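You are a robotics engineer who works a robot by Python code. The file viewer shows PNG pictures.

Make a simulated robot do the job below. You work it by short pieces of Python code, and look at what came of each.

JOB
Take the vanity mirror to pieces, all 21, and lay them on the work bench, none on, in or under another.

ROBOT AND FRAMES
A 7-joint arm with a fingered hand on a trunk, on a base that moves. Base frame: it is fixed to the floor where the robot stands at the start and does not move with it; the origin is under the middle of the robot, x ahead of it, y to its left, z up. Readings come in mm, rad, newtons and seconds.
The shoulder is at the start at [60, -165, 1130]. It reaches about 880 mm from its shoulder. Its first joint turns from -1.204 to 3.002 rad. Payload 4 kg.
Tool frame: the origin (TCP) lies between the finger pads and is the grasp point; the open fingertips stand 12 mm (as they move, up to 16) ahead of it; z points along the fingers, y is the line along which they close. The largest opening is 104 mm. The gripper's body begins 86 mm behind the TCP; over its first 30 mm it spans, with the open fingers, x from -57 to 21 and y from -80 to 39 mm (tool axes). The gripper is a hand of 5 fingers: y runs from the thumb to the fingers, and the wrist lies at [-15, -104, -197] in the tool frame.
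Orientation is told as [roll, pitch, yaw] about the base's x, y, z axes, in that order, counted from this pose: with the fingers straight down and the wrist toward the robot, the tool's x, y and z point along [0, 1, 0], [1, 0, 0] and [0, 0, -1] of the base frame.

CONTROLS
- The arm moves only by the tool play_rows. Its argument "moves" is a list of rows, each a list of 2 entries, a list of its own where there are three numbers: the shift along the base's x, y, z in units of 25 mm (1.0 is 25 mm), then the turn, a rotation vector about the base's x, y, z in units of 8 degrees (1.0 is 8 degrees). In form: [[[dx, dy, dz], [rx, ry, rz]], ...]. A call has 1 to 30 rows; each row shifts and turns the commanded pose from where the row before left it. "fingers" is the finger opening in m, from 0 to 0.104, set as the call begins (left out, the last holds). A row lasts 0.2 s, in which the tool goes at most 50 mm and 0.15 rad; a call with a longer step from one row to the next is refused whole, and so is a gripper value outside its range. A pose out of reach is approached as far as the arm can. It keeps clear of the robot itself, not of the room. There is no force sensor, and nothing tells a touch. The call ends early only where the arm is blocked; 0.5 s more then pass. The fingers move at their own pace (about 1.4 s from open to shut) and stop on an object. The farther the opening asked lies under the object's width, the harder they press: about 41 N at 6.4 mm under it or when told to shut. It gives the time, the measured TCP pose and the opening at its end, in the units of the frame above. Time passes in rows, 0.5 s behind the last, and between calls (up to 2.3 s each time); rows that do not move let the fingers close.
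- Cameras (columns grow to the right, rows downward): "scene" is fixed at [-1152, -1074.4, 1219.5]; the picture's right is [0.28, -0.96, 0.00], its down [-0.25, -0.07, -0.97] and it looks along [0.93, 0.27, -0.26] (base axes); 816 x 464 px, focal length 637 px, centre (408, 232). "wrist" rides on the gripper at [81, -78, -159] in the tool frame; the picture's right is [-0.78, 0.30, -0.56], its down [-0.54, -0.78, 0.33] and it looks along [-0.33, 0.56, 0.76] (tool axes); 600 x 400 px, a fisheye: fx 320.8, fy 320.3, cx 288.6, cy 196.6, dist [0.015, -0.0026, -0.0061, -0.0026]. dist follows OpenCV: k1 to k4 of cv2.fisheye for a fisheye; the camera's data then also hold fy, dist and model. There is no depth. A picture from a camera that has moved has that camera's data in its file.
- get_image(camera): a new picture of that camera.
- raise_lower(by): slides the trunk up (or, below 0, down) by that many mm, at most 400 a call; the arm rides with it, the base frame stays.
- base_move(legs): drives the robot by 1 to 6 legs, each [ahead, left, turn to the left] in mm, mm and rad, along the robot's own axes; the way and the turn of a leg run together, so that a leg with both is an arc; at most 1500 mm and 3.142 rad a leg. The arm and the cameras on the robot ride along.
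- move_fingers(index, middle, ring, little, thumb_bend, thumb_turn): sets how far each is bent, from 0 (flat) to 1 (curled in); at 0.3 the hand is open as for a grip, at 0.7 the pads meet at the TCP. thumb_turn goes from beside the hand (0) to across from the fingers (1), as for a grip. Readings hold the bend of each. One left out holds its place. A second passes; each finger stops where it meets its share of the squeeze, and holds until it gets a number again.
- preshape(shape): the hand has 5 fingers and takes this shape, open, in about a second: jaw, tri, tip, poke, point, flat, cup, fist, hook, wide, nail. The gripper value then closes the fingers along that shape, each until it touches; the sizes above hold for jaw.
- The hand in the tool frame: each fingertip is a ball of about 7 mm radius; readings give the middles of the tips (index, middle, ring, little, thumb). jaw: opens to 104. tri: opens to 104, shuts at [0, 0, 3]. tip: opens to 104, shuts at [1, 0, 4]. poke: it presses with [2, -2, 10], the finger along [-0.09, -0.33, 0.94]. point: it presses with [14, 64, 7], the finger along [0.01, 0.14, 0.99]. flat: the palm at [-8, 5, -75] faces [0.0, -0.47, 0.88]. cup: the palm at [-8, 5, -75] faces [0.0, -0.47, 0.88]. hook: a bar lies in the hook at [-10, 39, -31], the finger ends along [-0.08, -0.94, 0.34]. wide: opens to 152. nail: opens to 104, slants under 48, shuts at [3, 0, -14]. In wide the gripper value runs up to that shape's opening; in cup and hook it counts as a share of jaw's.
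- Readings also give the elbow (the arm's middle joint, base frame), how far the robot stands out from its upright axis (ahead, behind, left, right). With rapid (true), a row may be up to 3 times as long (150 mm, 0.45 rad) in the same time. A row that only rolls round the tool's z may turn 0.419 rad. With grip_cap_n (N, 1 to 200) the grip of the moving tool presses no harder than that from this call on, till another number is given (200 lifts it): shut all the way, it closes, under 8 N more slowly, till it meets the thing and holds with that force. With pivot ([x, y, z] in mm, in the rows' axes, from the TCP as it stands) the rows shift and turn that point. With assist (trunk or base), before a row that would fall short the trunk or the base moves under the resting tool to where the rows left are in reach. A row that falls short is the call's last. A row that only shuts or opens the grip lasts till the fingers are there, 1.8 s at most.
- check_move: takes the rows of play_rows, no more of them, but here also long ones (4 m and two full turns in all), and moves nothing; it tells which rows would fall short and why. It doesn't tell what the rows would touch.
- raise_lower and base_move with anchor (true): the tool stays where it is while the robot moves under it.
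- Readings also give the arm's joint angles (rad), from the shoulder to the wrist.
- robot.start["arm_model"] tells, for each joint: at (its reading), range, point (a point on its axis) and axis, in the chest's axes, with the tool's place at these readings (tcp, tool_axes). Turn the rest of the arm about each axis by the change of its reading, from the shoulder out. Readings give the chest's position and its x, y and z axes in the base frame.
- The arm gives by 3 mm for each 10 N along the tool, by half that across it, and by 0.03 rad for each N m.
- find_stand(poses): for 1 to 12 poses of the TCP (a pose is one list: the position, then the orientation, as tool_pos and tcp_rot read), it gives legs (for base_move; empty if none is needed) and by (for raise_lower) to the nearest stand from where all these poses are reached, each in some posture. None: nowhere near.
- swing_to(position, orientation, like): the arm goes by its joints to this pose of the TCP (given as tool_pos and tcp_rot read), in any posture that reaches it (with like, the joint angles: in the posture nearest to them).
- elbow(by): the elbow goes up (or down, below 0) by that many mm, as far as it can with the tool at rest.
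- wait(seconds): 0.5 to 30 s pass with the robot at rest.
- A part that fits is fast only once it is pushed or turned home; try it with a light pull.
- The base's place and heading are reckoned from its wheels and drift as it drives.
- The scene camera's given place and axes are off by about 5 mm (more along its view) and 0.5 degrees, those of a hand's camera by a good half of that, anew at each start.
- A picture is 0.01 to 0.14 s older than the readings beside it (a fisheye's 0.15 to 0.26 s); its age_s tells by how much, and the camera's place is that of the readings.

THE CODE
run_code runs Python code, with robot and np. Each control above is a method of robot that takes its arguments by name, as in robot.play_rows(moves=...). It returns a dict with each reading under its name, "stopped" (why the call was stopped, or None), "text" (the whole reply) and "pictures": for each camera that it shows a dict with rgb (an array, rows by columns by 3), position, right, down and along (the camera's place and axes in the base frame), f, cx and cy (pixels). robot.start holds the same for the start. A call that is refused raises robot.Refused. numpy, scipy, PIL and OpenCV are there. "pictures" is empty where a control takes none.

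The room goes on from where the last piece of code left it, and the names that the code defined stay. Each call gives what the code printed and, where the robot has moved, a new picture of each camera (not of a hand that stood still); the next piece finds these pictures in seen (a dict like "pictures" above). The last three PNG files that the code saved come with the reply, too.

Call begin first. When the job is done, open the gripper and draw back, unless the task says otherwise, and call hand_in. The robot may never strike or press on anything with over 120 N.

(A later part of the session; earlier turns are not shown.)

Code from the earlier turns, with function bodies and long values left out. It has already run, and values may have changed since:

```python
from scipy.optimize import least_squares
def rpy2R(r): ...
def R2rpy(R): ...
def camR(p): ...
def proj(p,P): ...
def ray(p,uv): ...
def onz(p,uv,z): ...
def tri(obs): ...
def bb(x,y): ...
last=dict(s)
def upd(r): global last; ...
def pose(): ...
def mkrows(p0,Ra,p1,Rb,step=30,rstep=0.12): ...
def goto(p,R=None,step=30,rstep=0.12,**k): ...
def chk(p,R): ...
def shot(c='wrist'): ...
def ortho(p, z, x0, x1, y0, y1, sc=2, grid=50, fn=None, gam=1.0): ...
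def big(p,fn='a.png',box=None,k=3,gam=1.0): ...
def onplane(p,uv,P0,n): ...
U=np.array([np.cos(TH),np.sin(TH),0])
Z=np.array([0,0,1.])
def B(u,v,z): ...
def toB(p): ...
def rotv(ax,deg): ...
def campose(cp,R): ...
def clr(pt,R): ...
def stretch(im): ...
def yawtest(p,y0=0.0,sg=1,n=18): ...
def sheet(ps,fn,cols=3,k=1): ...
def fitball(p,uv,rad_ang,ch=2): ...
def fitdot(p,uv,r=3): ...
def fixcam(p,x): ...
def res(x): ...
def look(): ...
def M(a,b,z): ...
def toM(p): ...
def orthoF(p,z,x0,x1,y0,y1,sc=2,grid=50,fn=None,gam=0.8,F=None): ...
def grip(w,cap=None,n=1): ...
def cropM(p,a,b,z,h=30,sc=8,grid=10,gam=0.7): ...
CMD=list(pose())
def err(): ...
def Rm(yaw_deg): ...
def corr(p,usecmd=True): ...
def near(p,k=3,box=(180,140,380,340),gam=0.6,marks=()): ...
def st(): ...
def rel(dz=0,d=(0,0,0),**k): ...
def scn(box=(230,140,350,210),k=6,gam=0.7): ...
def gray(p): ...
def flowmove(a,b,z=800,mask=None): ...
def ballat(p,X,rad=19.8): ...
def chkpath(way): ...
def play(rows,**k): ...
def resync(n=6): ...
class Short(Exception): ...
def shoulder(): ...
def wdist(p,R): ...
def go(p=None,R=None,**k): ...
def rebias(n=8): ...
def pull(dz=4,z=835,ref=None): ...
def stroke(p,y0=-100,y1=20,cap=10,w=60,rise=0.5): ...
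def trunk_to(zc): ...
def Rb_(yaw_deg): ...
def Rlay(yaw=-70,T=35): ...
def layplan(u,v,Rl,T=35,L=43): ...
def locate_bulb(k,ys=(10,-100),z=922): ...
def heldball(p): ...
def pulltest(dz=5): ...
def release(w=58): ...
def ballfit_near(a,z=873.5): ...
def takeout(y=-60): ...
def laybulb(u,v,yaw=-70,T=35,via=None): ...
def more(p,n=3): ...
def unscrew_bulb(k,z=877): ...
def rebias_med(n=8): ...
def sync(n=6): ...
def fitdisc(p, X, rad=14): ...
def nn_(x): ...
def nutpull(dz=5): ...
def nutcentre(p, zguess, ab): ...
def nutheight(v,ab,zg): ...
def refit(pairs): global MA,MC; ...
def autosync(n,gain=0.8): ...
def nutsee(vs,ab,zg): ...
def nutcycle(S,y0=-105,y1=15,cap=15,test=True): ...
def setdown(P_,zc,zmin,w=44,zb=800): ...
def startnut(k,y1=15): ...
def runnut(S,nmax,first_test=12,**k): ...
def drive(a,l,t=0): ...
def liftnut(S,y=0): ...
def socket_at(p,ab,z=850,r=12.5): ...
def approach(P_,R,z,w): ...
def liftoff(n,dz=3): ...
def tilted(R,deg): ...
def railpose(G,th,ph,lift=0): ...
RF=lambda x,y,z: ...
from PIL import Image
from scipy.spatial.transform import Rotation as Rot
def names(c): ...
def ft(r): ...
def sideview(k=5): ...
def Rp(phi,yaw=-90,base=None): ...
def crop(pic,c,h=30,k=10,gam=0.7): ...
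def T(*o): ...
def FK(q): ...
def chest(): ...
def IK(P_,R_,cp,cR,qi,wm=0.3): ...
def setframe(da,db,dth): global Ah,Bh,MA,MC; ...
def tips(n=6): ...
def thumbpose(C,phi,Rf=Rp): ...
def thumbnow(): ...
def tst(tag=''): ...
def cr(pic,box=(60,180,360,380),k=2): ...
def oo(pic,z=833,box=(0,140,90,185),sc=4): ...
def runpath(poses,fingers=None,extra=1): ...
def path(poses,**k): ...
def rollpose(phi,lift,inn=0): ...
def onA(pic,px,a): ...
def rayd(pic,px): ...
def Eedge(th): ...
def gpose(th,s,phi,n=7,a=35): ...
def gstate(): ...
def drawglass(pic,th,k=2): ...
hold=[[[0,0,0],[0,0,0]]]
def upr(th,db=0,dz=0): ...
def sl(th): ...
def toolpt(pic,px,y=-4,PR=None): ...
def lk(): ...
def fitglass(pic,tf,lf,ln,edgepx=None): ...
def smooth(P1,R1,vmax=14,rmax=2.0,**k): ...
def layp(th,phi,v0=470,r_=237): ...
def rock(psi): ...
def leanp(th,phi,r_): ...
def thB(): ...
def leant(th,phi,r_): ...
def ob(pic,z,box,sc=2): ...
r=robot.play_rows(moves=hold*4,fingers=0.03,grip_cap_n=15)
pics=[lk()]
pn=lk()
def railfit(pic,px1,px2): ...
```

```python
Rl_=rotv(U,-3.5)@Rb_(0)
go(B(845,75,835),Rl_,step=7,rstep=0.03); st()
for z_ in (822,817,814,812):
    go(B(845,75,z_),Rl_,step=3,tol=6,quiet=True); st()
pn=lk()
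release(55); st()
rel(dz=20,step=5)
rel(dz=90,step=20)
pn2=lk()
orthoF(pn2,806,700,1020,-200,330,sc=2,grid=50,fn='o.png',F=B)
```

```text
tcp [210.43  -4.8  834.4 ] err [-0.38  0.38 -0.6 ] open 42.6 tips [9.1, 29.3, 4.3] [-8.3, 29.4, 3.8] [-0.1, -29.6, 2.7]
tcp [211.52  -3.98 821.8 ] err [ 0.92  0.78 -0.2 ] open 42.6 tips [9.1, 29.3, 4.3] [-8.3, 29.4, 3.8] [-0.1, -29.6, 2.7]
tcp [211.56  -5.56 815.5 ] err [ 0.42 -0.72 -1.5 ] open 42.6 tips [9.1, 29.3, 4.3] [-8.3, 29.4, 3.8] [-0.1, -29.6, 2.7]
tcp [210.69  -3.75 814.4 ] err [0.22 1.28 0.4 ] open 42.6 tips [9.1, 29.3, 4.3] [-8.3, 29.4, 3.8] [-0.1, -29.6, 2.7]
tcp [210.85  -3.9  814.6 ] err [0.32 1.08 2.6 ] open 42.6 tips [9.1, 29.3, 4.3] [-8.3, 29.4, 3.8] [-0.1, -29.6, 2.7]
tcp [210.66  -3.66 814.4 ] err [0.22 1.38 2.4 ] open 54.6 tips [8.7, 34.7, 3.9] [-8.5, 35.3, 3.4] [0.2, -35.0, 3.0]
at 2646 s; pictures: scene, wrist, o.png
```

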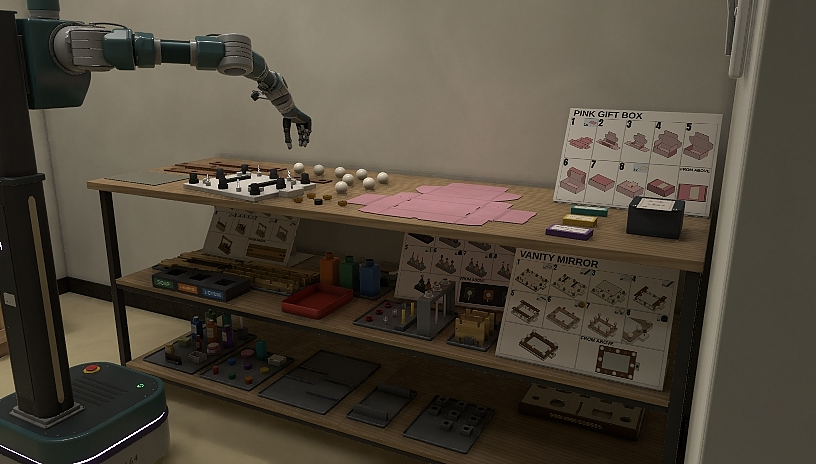

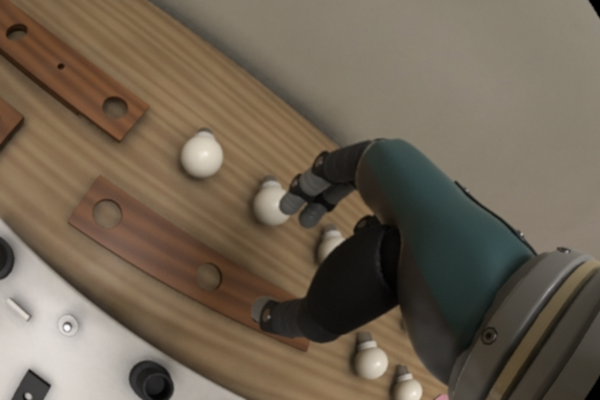

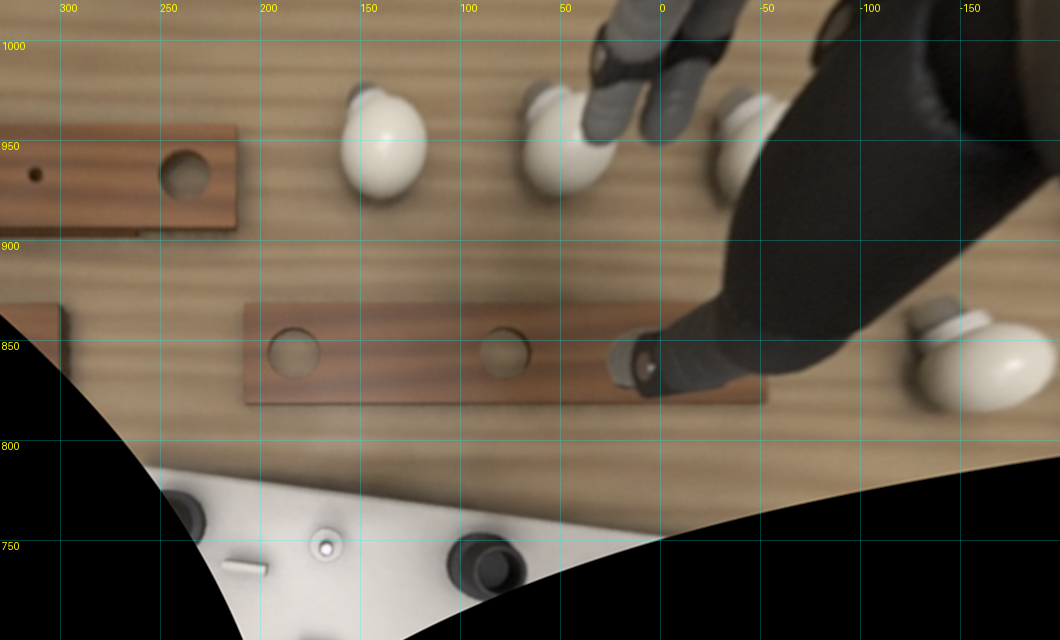

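```python
go(B(740,120,930),Rb_(-45),fingers=0.034)
go(M(0,70.3,900),Rm(-90))
go(M(0,70.3,862),Rm(-90),step=10)
sync(4)
pn=lk()
orthoF(pn,830,-70,120,10,140,sc=4,grid=25,fn='o.png',F=M)
print(last['fingertips'],last['opening'],last['joint angles'])
```

```text
rebias [-1.43  1.54 -1.05 -0.36  0.19  0.11]
[[8.8, 24.0, 4.1], [-8.3, 24.9, 4.4], [-25.2, -6.6, -54.8], [-36.2, -8.9, -61.7], [0.1, -25.1, 2.6]] 34.8 [1.485, 0.531, -1.967, 1.581, -1.866, 1.756, -0.309]
at 2655 s; pictures: scene, wrist, o.png
```

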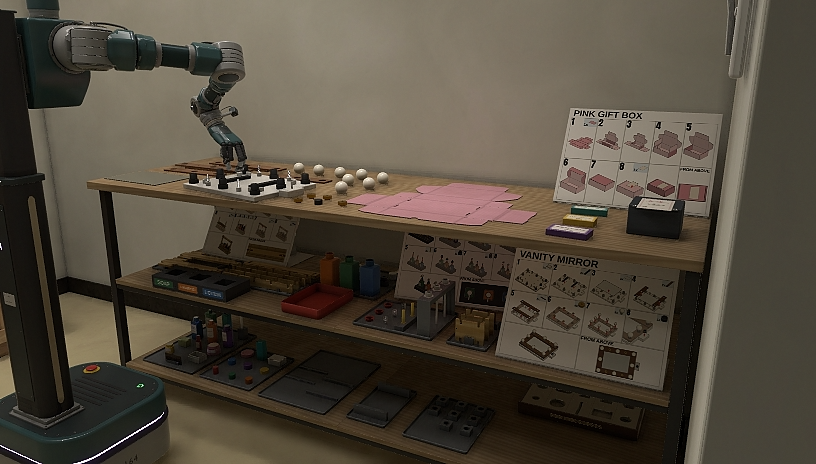

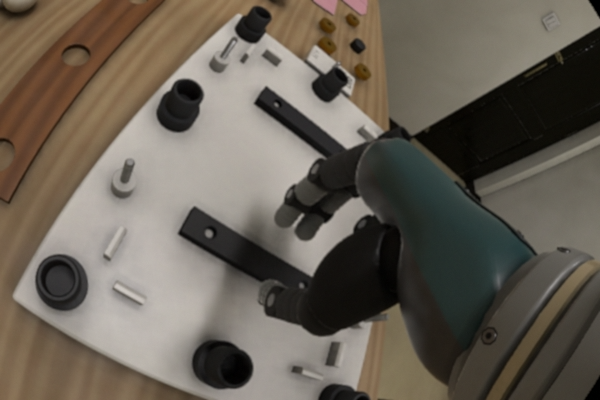

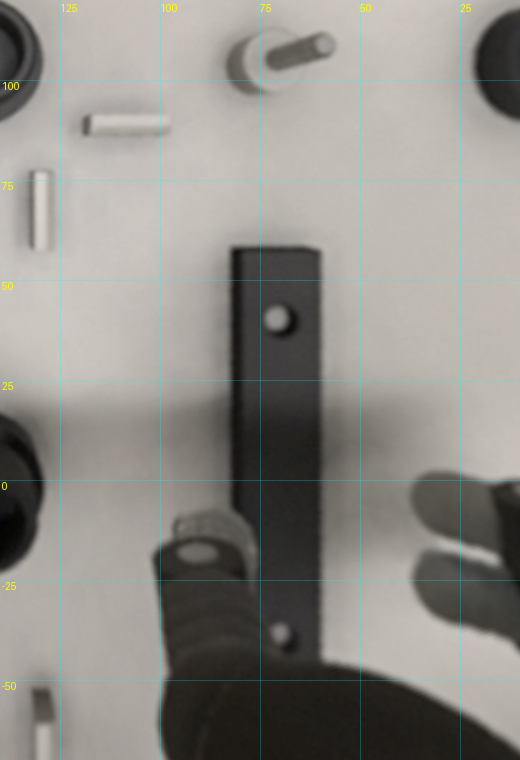

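```python
def takestrip(b_):
    go(M(0.3,b_,840),Rm(-90),step=6); print(err()[0])
    for z_ in (834,832,830.5):
        go(M(0.3,b_,z_),Rm(-90),step=2,tol=6,quiet=True); print(z_,pose()[0][2].round(1))
    go(M(0.3,b_,831.7),Rm(-90),step=2,tol=6,quiet=True); print(pose()[0][2].round(1))
    r=robot.play_rows(moves=hold*4,fingers=0.002,grip_cap_n=12); upd(r); st()
    pics=[lk()]
    rel(dz=6,step=1.5); st(); pics.append(lk())
    rel(dz=10,step=2); st(); pics.append(lk())
    Image.fromarray(np.hstack([cr(p_,box=(130,160,400,380),k=2) for p_ in pics])).save('w2.png')
takestrip(69.8)
```

```text
[ 1.86  2.13 -1.  ]
834 832.8
832 829.8
830.5 830.2
831.8
tcp [  1.84  69.22 832.1 ] err [ 1.26 -1.07  0.4 ] open 15.2 tips [8.6, 13.8, 4.3] [-9.4, 14.9, 3.1] [-0.9, -16.0, 3.1]
tcp [  1.47  70.26 838.  ] err [1.26 0.03 0.3 ] open 15.1 tips [8.6, 13.8, 4.3] [-9.2, 13.8, 3.4] [-0.9, -16.0, 3.1]
tcp [ -0.54  70.81 847.  ] err [-0.44  1.23 -0.7 ] open 14.1 tips [9.2, 12.8, 4.0] [-9.2, 13.8, 3.4] [-0.9, -16.0, 3.1]
at 2665 s; pictures: scene, wrist, w2.png
```

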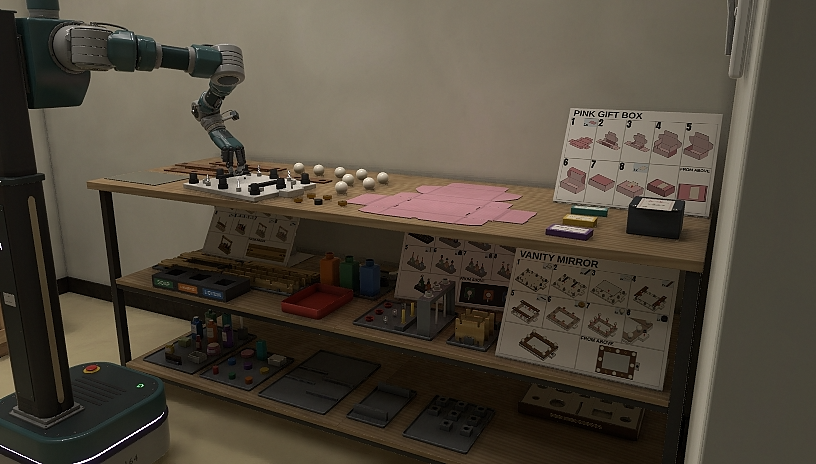

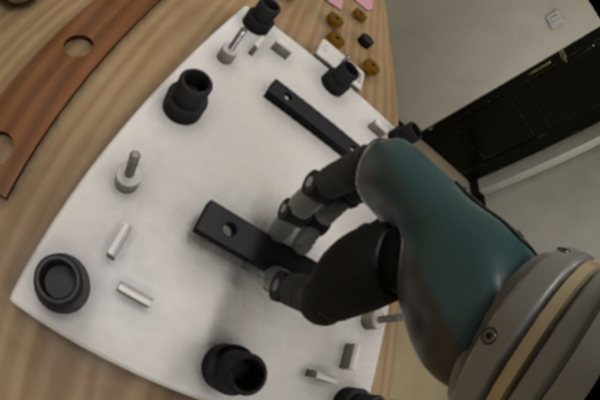

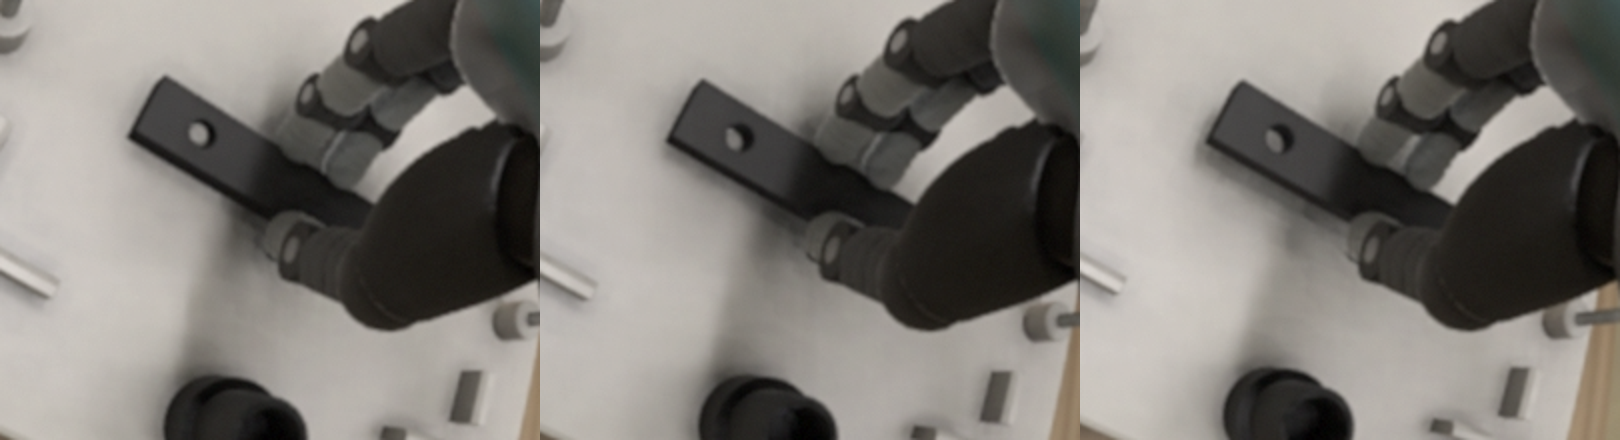

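```python
smooth(CMD[0]+Z*38,CMD[1],vmax=7); st()
smooth(B(600,362,885),Rb_(-90),vmax=14); st()
smooth(B(600,362,845),Rb_(-90),vmax=9); st()
pn=lk(); print(last['joint angles'])
orthoF(pn,803,480,820,220,480,sc=2.5,grid=50,fn='o.png',F=B)
```

```text
tcp [  0.05  70.06 885.9 ] err [-0.14  0.33  0.2 ] open 14.1 tips [9.2, 12.8, 4.0] [-9.2, 13.8, 3.4] [-0.9, -16.0, 3.1]
tcp [-70.27 245.3  886.1 ] err [ 1.55 -0.15  1.1 ] open 0.0 tips [9.2, 2.5, 4.2] [-9.3, 2.7, 3.0] [0.3, -3.7, 2.3]
tcp [-70.36 243.78 844.9 ] err [ 0.95 -1.55 -0.1 ] open 0.0 tips [7.9, 3.4, 4.3] [-9.3, 2.7, 3.0] [0.6, -1.9, 2.3]
[1.484, 0.087, -2.032, 1.492, -1.709, 1.737, -0.101]
at 2675 s; pictures: scene, wrist, o.png
```

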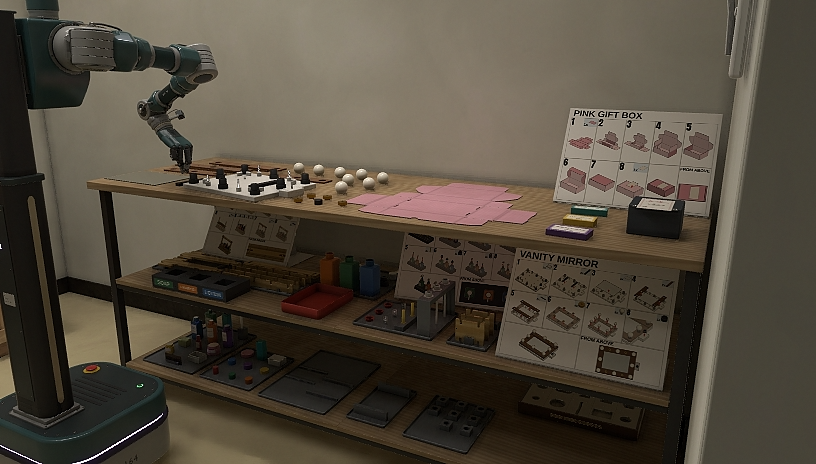

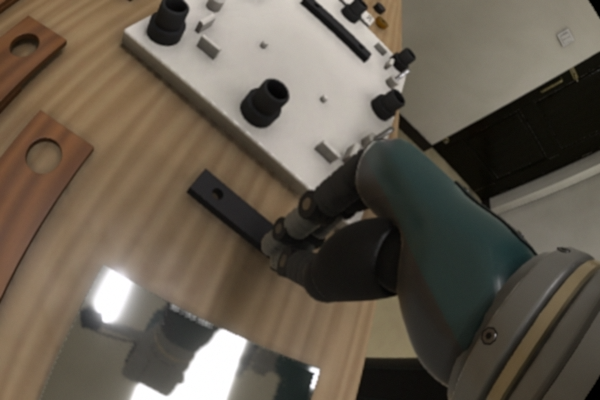

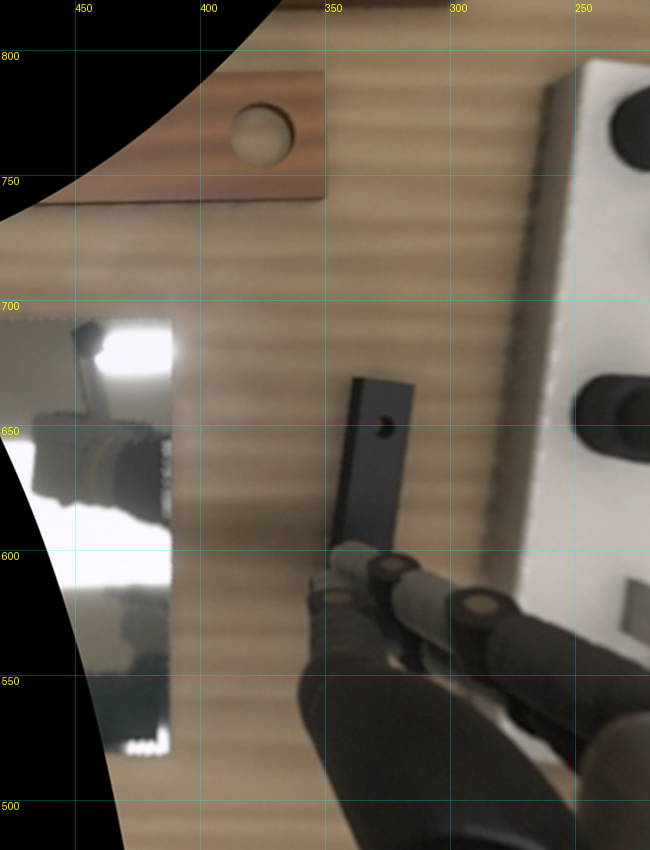

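```python
go(B(610,345,900),Rb_(-90))
r=robot.preshape(shape='nail'); upd(r)
r=robot.play_rows(moves=hold*5,fingers=0.031); upd(r); ft(r)
go(B(610,335,890),Rb_(-95))
sync(4)
pn=lk()
orthoF(pn,809,500,760,240,440,sc=3.5,grid=25,fn='o.png',F=B)
```

```text
off by [ 2.14 -2.47  3.7 ] [ 0.12 -0.26 -0.24]
nail 30.8 [0.7, 0.93, 0.95, 0.96, 0.5, 1.0]
[[  1.8  23.  -14.1]
 [ -9.3  -3.9 -47.5]
 [-26.   -7.  -55. ]
 [-36.1  -8.  -62.7]
 [  2.2 -23.4 -14.8]] thumb-finger dists [46.4 39.8 51.8 63.2]
rebias [ 1.48 -0.45  0.32  0.16 -0.26 -0.4 ]
at 2685 s; pictures: scene, wrist, o.png
```

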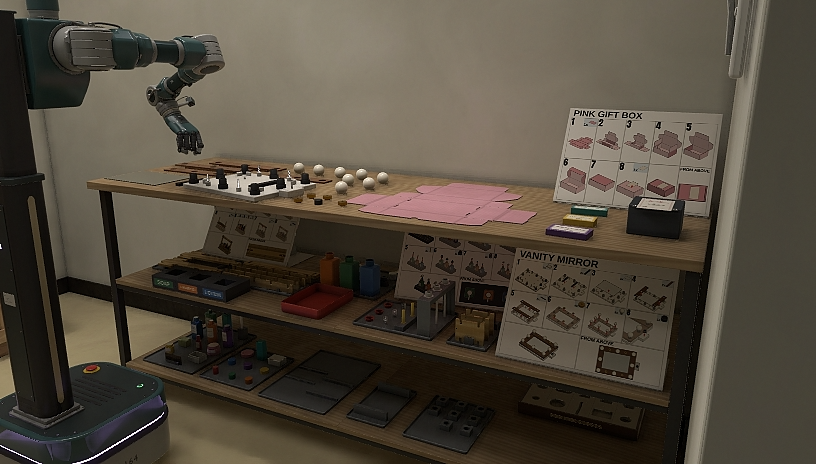

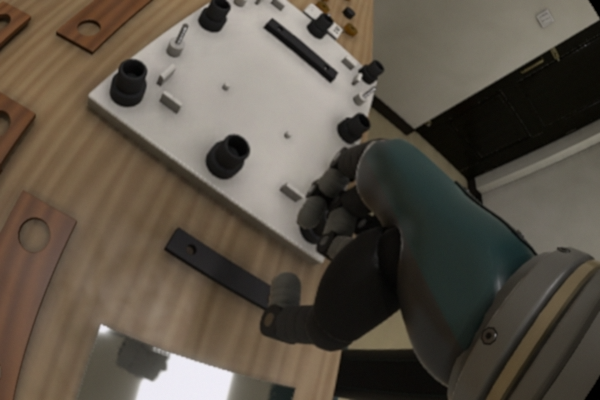

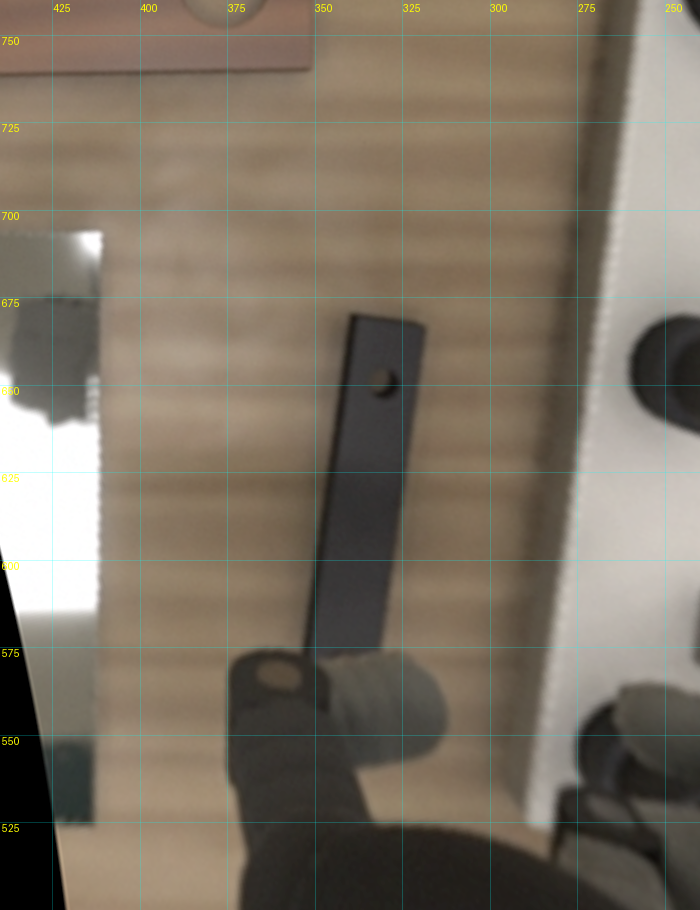

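```python
r=robot.preshape(shape='tri'); upd(r)
r=robot.play_rows(moves=hold*6,fingers=0.033); upd(r); ft(r)
Rs=Rb_(-97.9)
go(B(611.5,336.2,850),Rs); sync(3)
go(B(611.5,336.2,820),Rs,step=6); print(err()[0])
for z_ in (814,812,810,808.5):
    go(B(611.5,336.2,z_),Rs,step=2,tol=6,quiet=True); print(z_,pose()[0][2].round(1))
go(B(611.5,336.2,810.3),Rs,step=2,tol=6,quiet=True); print(pose()[0][2].round(1))
r=robot.play_rows(moves=hold*4,fingers=0.0,grip_cap_n=8); upd(r); st()
pics=[lk()]
rel(dz=6,step=1.5); st(); pics.append(lk())
smooth(B(611.5,354,817),Rb_(-90),vmax=6); st()
r=robot.wait(seconds=4); upd(r); st(); pics.append(lk())
Image.fromarray(np.hstack([cr(p_,box=(170,170,350,330),k=3) for p_ in pics])).save('w2.png')
```

```text
tri 33.2 [0.57, 0.57, 0.95, 0.96, 0.57, 1.0]
[[  8.6  23.3   4.5]
 [ -8.3  24.8   4.3]
 [-26.   -7.  -55. ]
 [-35.9  -7.7 -61. ]
 [  0.4 -25.    2.8]] thumb-finger dists [49.  50.6 66.  75.4]
rebias [-0.53 -0.21  1.27 -0.11 -0.14  0.32]
[-0.33  1.05 -0.1 ]
814 813.6
812 813.0
810 812.8
808.5 811.5
811.8
tcp [-56.82 222.73 811.3 ] err [0.57 1.65 1.  ] open 18.1 tips [9.1, 14.7, 4.5] [-9.2, 14.7, 3.0] [-0.4, -16.2, 2.5]
tcp [-55.91 221.99 815.6 ] err [ 1.17  0.65 -0.7 ] open 18.0 tips [8.1, 14.5, 3.6] [-8.6, 15.0, 3.1] [0.1, -16.8, 2.8]
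tcp [-60.1  239.19 815.7 ] err [-0.57  0.83 -1.3 ] open 18.0 tips [8.1, 14.5, 3.6] [-8.6, 15.0, 3.1] [0.1, -16.8, 2.8]
tcp [-59.79 239.51 816.1 ] err [-0.17  1.03 -0.9 ] open 18.0 tips [8.1, 14.5, 3.6] [-8.6, 15.0, 3.1] [0.1, -16.8, 2.8]
at 2706 s; pictures: scene, wrist, w2.png
```

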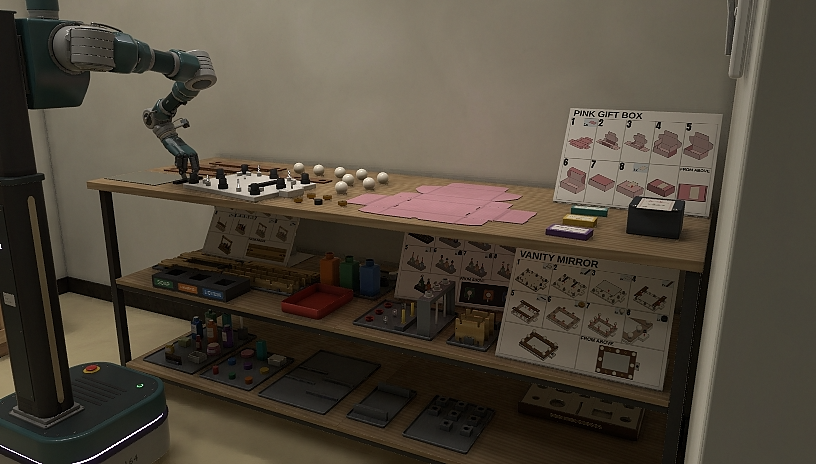

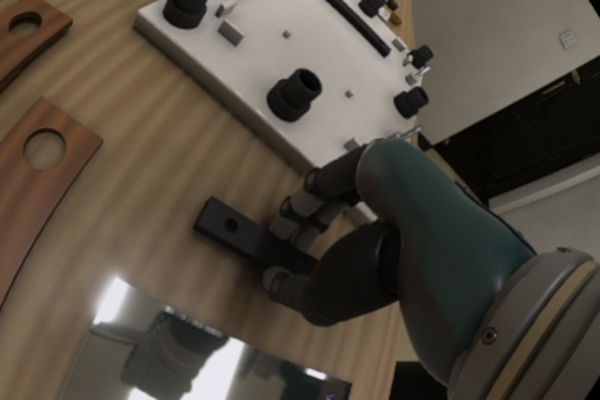

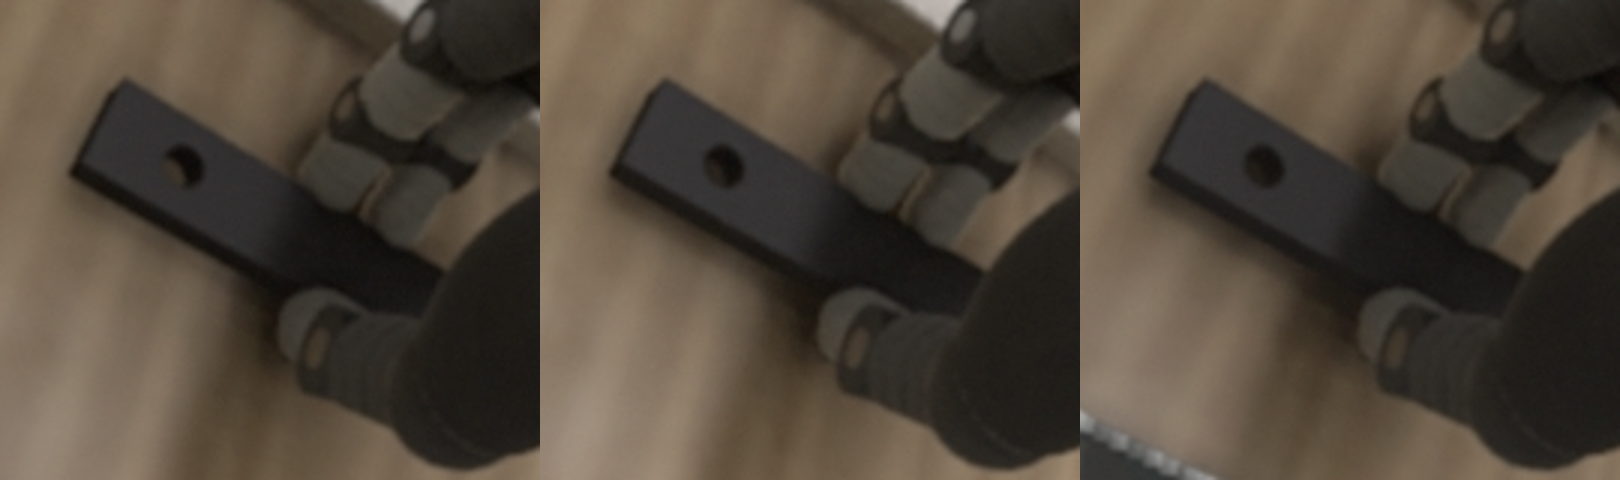

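```python
for i in range(2):
    smooth(B(660,365,819),Rb_(-90),vmax=14); st()
    smooth(B(585,372,819),Rb_(-90),vmax=14); st()
pics.append(lk())
for z_ in (815,812.5,811):
    go(B(585,372,z_),Rb_(-90),step=2,tol=6,quiet=True); print(z_,pose()[0][2].round(1))
r=robot.play_rows(moves=hold*4,fingers=0.03); upd(r); st()
rel(dz=16,step=4); rel(dz=70,step=20)
pn=lk()
orthoF(pn,809,500,800,240,440,sc=3,grid=25,fn='o.png',F=B)
Image.fromarray(np.hstack([cr(p_,box=(170,170,350,330),k=3) for p_ in pics[-2:]])).save('w2.png')
```

```text
tcp [-13.07 257.64 818.2 ] err [ 0.21  1.38 -0.8 ] open 18.0 tips [8.1, 14.5, 3.6] [-8.6, 15.0, 3.1] [0.1, -16.8, 2.8]
tcp [-89.28 254.39 819.4 ] err [-0.61  1.99  0.4 ] open 18.0 tips [8.1, 14.5, 3.6] [-8.6, 15.0, 3.1] [0.1, -16.8, 2.8]
tcp [-12.99 257.14 817.6 ] err [ 0.11  0.88 -1.4 ] open 18.0 tips [8.1, 14.5, 3.6] [-8.6, 15.0, 3.1] [0.1, -16.8, 2.8]
tcp [-88.61 253.99 816.9 ] err [-0.11  1.39 -2.1 ] open 18.0 tips [8.1, 14.5, 3.6] [-8.6, 15.0, 3.1] [0.1, -16.8, 2.8]
815 813.8
812.5 812.0
811 812.4
tcp [-89.06 253.19 812.1 ] err [-0.81  0.79  1.1 ] open 28.7 tips [8.6, 21.7, 4.0] [-8.9, 22.7, 3.4] [0.4, -20.2, 3.1]
at 2722 s; pictures: scene, wrist, o.png, w2.png
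```

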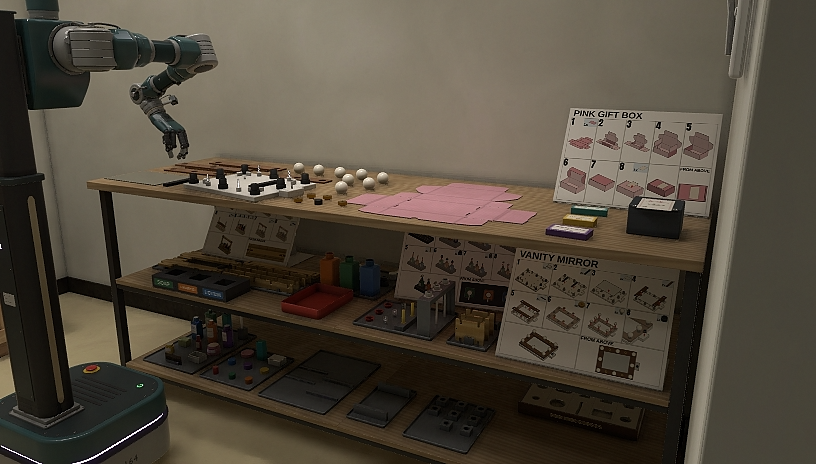

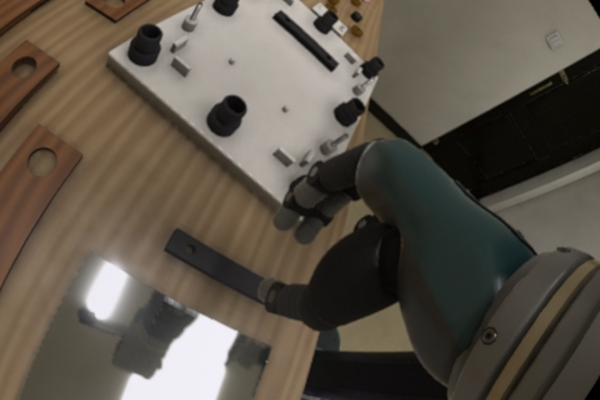

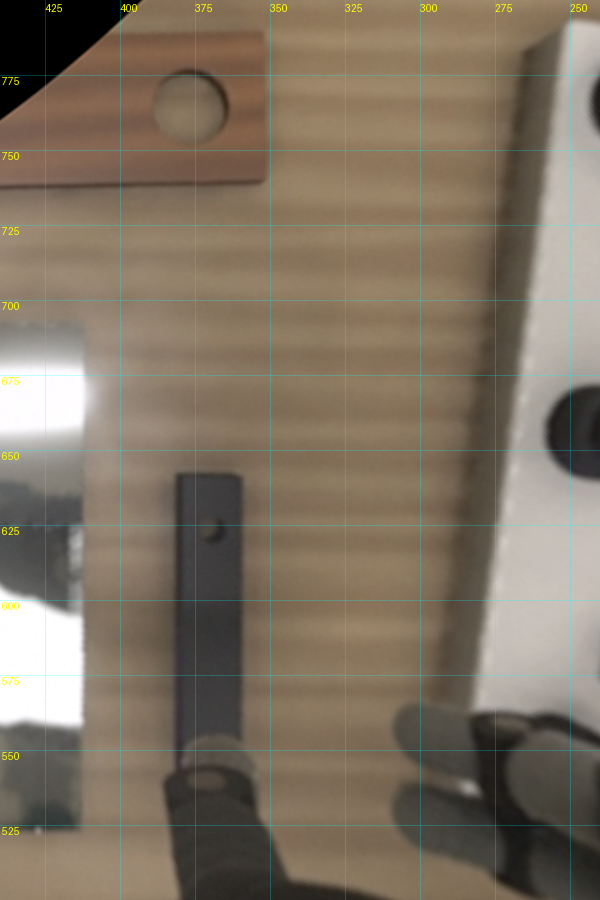

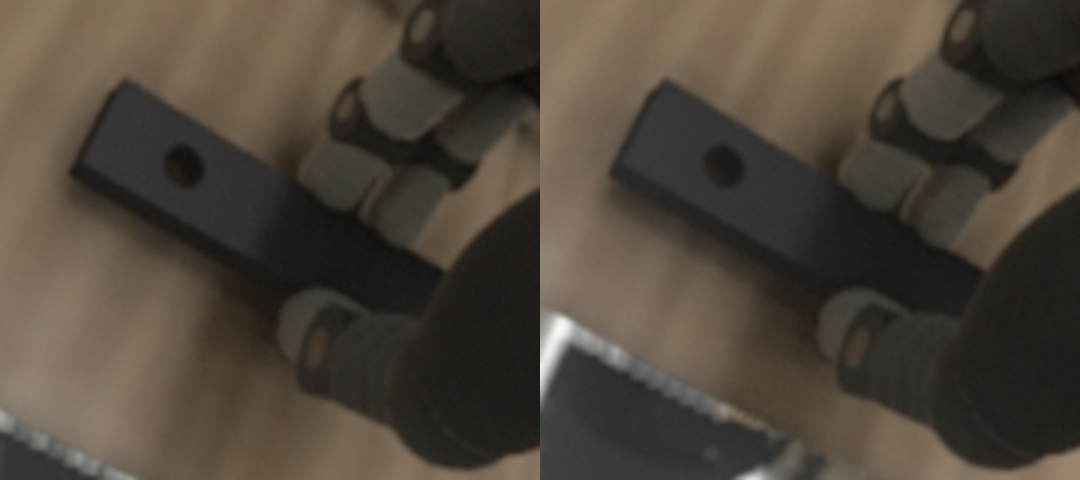

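```python
go(M(0,-69.5,905),Rm(-90),fingers=0.034)
go(M(0,-69.5,862),Rm(-90),step=10)
sync(4)
pn=lk()
orthoF(pn,829,-70,120,-140,-10,sc=4,grid=25,fn='o.png',F=M)
```

```text
rebias [ 0.42  1.14 -1.1   0.31  0.19 -0.25]
at 2729 s; pictures: scene, wrist, o.png
```

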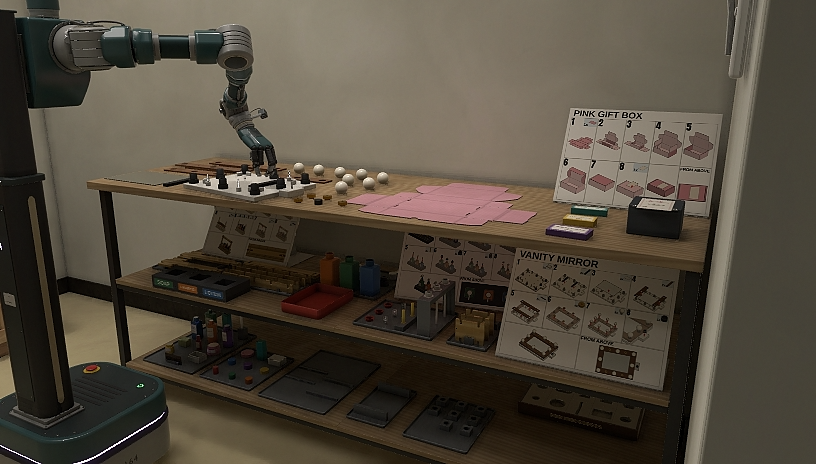

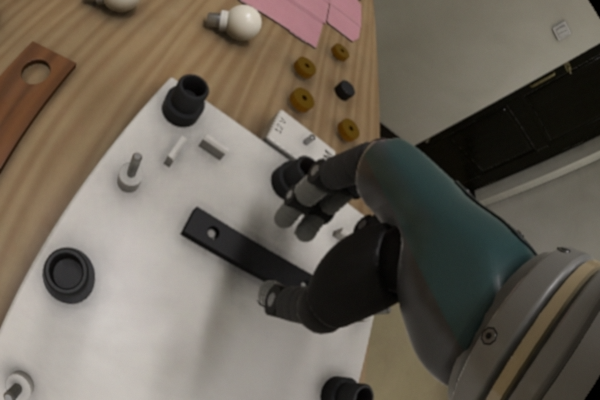

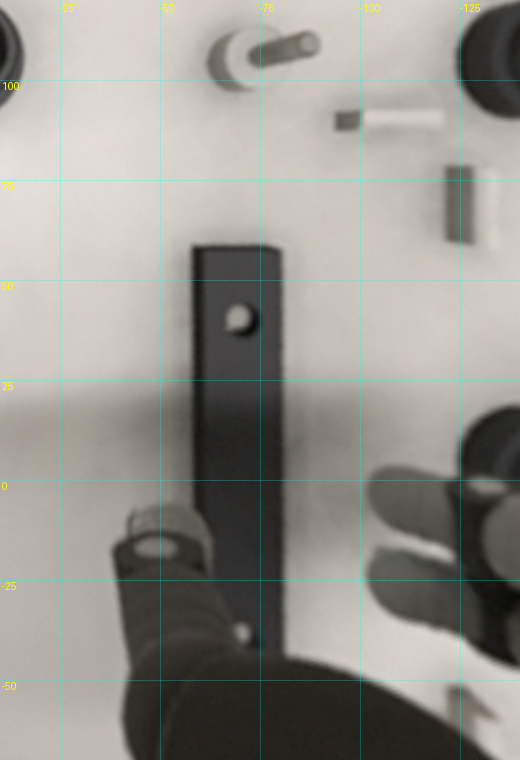

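```python
b_=-70.5
go(M(0.6,b_,840),Rm(-90),step=6); print(err()[0])
for z_ in (833,831,829,827.5):
    go(M(0.6,b_,z_),Rm(-90),step=2,tol=6,quiet=True); print(z_,pose()[0][2].round(1))
zt=pose()[0][2]
go(M(0.6,b_,828.5),Rm(-90),step=2,tol=6,quiet=True); print(pose()[0][2].round(1))
r=robot.play_rows(moves=hold*4,fingers=0.0,grip_cap_n=8); upd(r); st()
pics=[lk()]
rel(dz=8,step=1.5); st(); pics.append(lk())
rel(dz=9,step=2); st()
r=robot.wait(seconds=4); upd(r); st(); pics.append(lk())
Image.fromarray(np.hstack([cr(p_,box=(170,170,350,330),k=3) for p_ in pics])).save('w2.png')
```

```text
[ 0.47 -0.29  1.  ]
833 834.6
831 830.8
829 831.8
827.5 829.1
829.6
tcp [ -0.81 -70.78 829.3 ] err [-1.43  0.21  0.8 ] open 16.7 tips [8.3, 14.0, 3.8] [-9.0, 14.0, 2.7] [0.3, -17.2, 3.0]
tcp [ -0.32 -71.56 836.8 ] err [-1.23 -0.69  0.3 ] open 17.2 tips [8.3, 14.0, 3.8] [-7.4, 13.8, 3.0] [0.0, -16.0, 2.8]
tcp [  1.73 -69.87 847.1 ] err [1.27 0.21 1.6 ] open 17.2 tips [8.3, 14.0, 3.8] [-7.4, 13.8, 3.0] [0.0, -16.0, 2.8]
tcp [  1.79 -69.74 847.  ] err [1.37 0.31 1.5 ] open 15.3 tips [8.6, 13.4, 3.8] [-9.2, 15.0, 3.5] [-0.4, -17.3, 2.9]
at 2744 s; pictures: scene, wrist, w2.png
```

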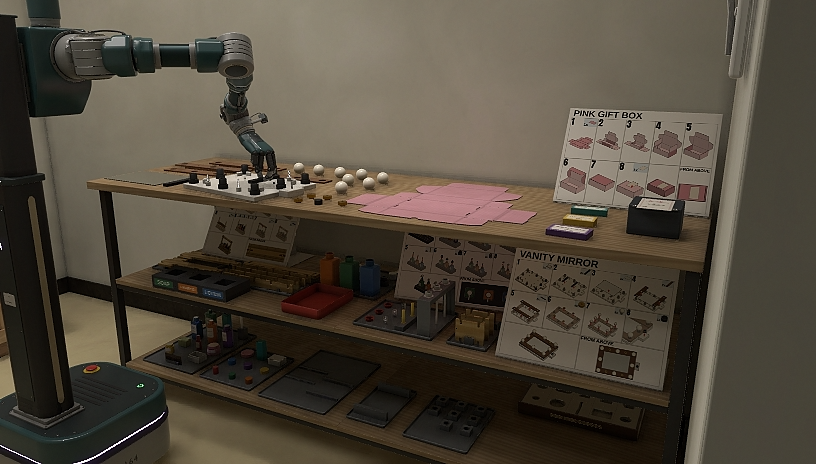

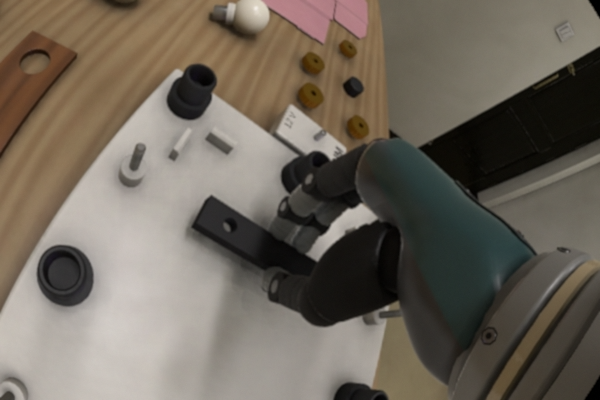

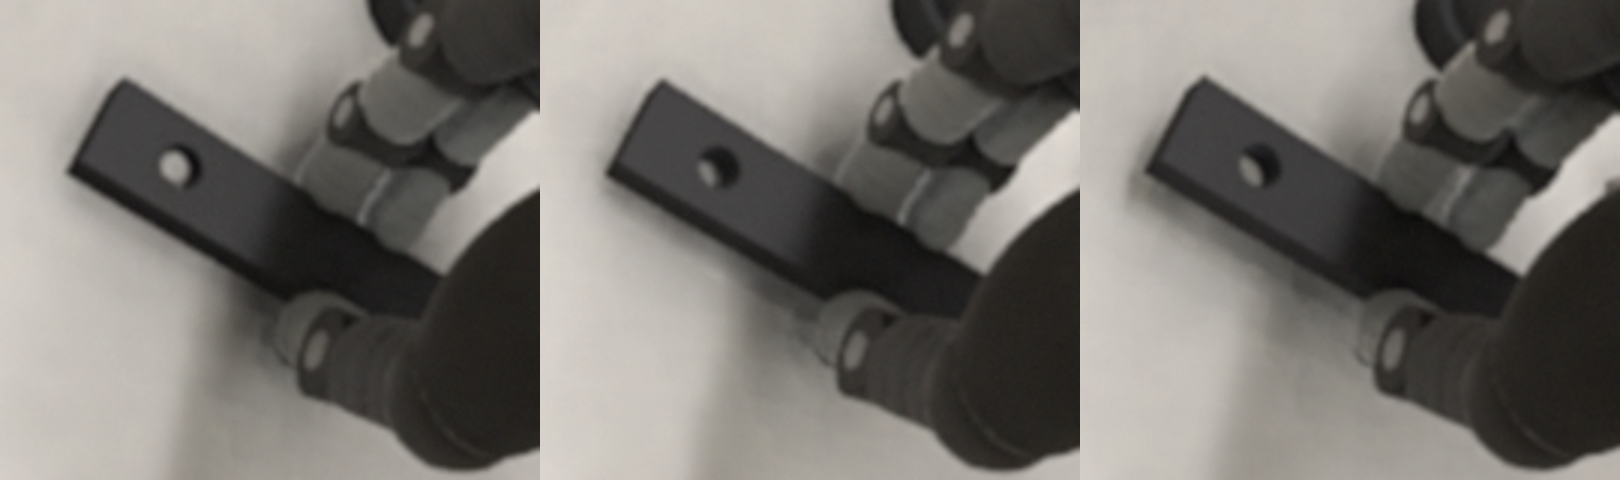

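```python
smooth(M(10,80,847),Rm(-90),vmax=12); st()
pics=[pics[0],lk()]
Image.fromarray(np.hstack([cr(p_,box=(170,170,350,330),k=4) for p_ in pics])).save('w2.png')
```

```text
tcp [  8.58  80.9  847.6 ] err [-1.03  1.33  0.6 ] open 15.1 tips [8.3, 12.9, 3.7] [-9.2, 15.0, 3.5] [0.0, -17.0, 2.9]
at 2748 s; pictures: scene, wrist, w2.png
```

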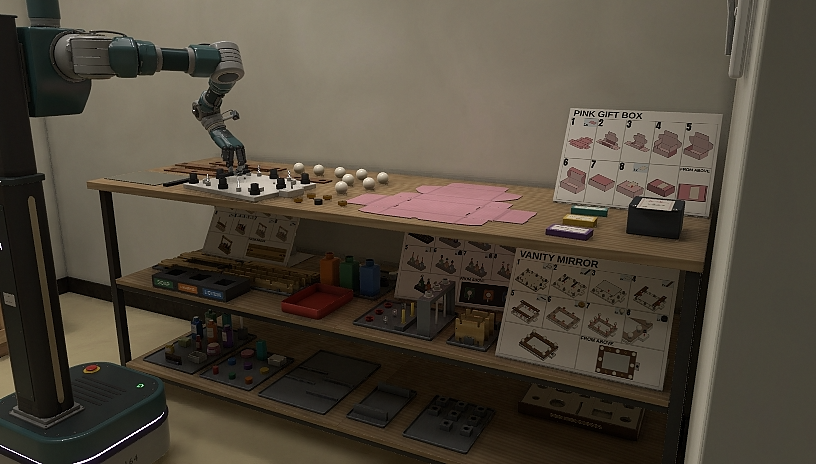

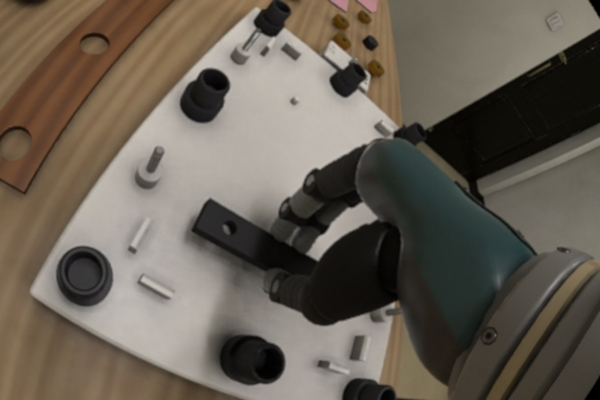

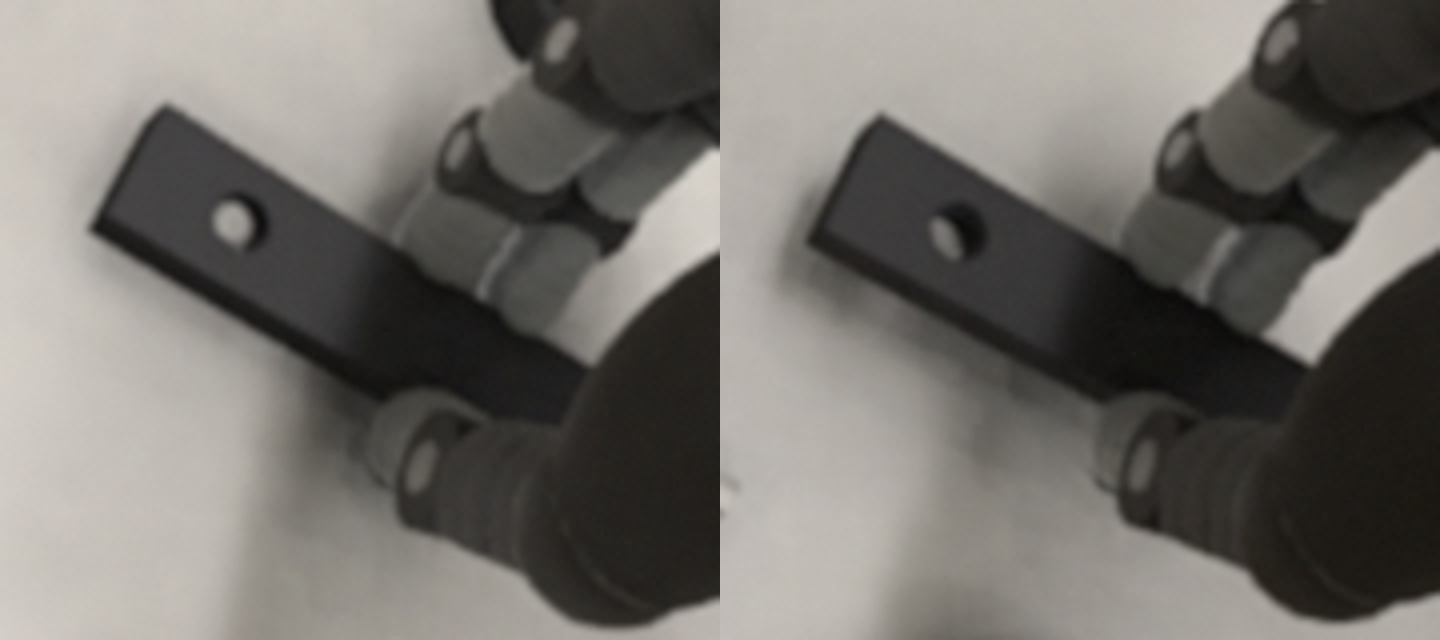

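```python
smooth(M(0,5,843),Rm(-90),vmax=14); st()
for z_ in (835,832,830.5):
    go(M(0,5,z_),Rm(-90),step=3,tol=6,quiet=True); st()
r=robot.play_rows(moves=hold*4,fingers=0.032); upd(r); st()
rel(dz=16,step=4); rel(dz=45,step=15)
r=robot.preshape(shape='nail'); upd(r)
r=robot.play_rows(moves=hold*6,fingers=0.031); upd(r); ft(r)
sync(4)
pn=lk()
orthoF(pn,828,-70,120,-60,70,sc=4,grid=25,fn='o.png',F=M)
```

```text
tcp [  0.56   4.98 842.9 ] err [ 0.52 -0.21 -0.1 ] open 15.1 tips [9.3, 15.0, 3.5] [-8.2, 14.6, 3.7] [1.0, -16.6, 2.8]
tcp [ -0.26   5.21 835.3 ] err [-0.18  0.29  0.3 ] open 15.2 tips [9.3, 15.0, 3.5] [-9.4, 15.7, 4.0] [0.1, -16.9, 3.6]
tcp [ -0.68   4.   831.3 ] err [-0.98 -0.71 -0.7 ] open 15.7 tips [9.3, 15.0, 3.5] [-9.4, 15.7, 4.0] [0.1, -16.9, 3.6]
tcp [  0.09   5.12 831.7 ] err [0.12 0.09 1.2 ] open 15.7 tips [9.3, 15.0, 3.5] [-9.4, 15.7, 4.0] [0.1, -16.9, 3.6]
tcp [ -0.07   4.96 831.7 ] err [-0.08 -0.01  1.2 ] open 29.7 tips [8.9, 22.6, 3.8] [-9.2, 23.2, 4.0] [0.2, -24.0, 3.4]
nail 31.0 [0.7, 0.93, 0.95, 0.96, 0.5, 1.0]
[[  2.1  21.1 -13.6]
 [ -9.1  -4.3 -47.4]
 [-24.7  -6.5 -54.7]
 [-36.1  -8.1 -62.3]
 [  2.4 -24.5 -15.8]] thumb-finger dists [45.7 39.2 50.7 62.6]
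rebias [-0.05 -0.46 -0.88 -0.09  0.08  0.23]
at 2763 s; pictures: scene, wrist, o.png
```

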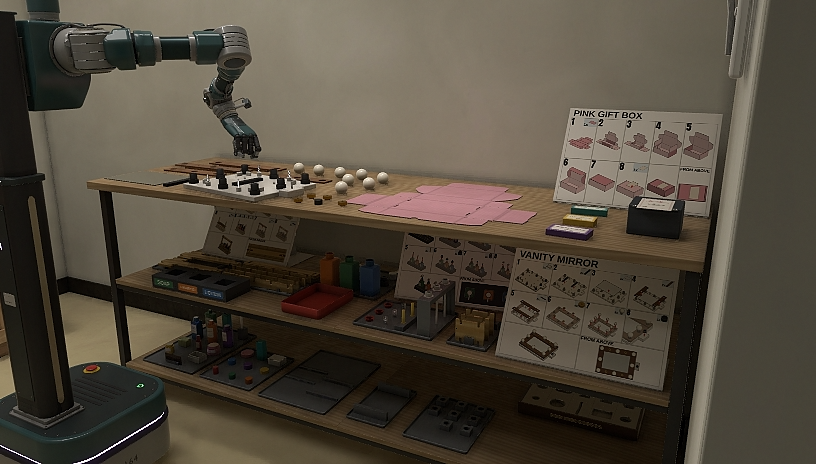

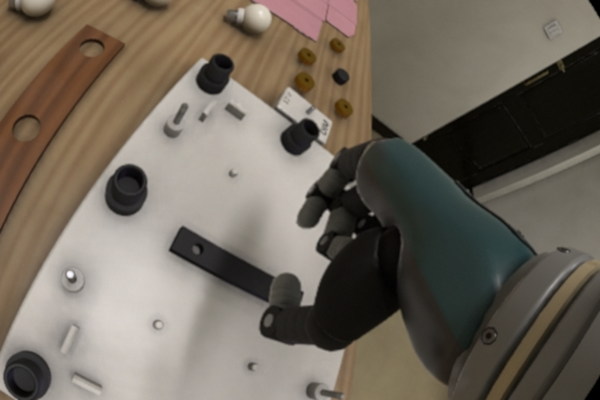

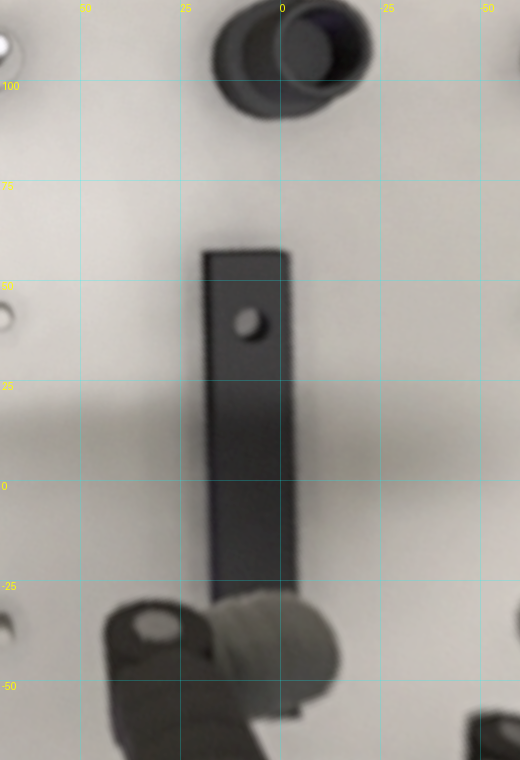

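```python
Rn_=Rm(-88.7)
go(M(-3,5.3,840),Rn_,step=10)
go(M(-3,5.3,820),Rn_,step=5); print(err()[0])
for z_ in (816,814,812,810,808.5):
    go(M(-3,5.3,z_),Rn_,step=2,tol=7,quiet=True); e_=pose()[0][2]; print(z_,e_.round(1),last['fingertips'][0],last['fingertips'][4])
    if e_-z_>2.6: break
pics=[lk()]
```

```text
[2.04 1.09 1.  ]
816 817.5 [2.1, 21.1, -13.6] [2.4, -24.5, -15.8]
814 815.4 [2.1, 21.1, -13.6] [2.4, -24.5, -15.8]
812 813.8 [2.1, 21.1, -13.6] [2.4, -24.5, -15.8]
810 812.6 [2.1, 21.1, -13.6] [2.4, -24.5, -15.8]
at 2769 s; pictures: scene, wrist
```

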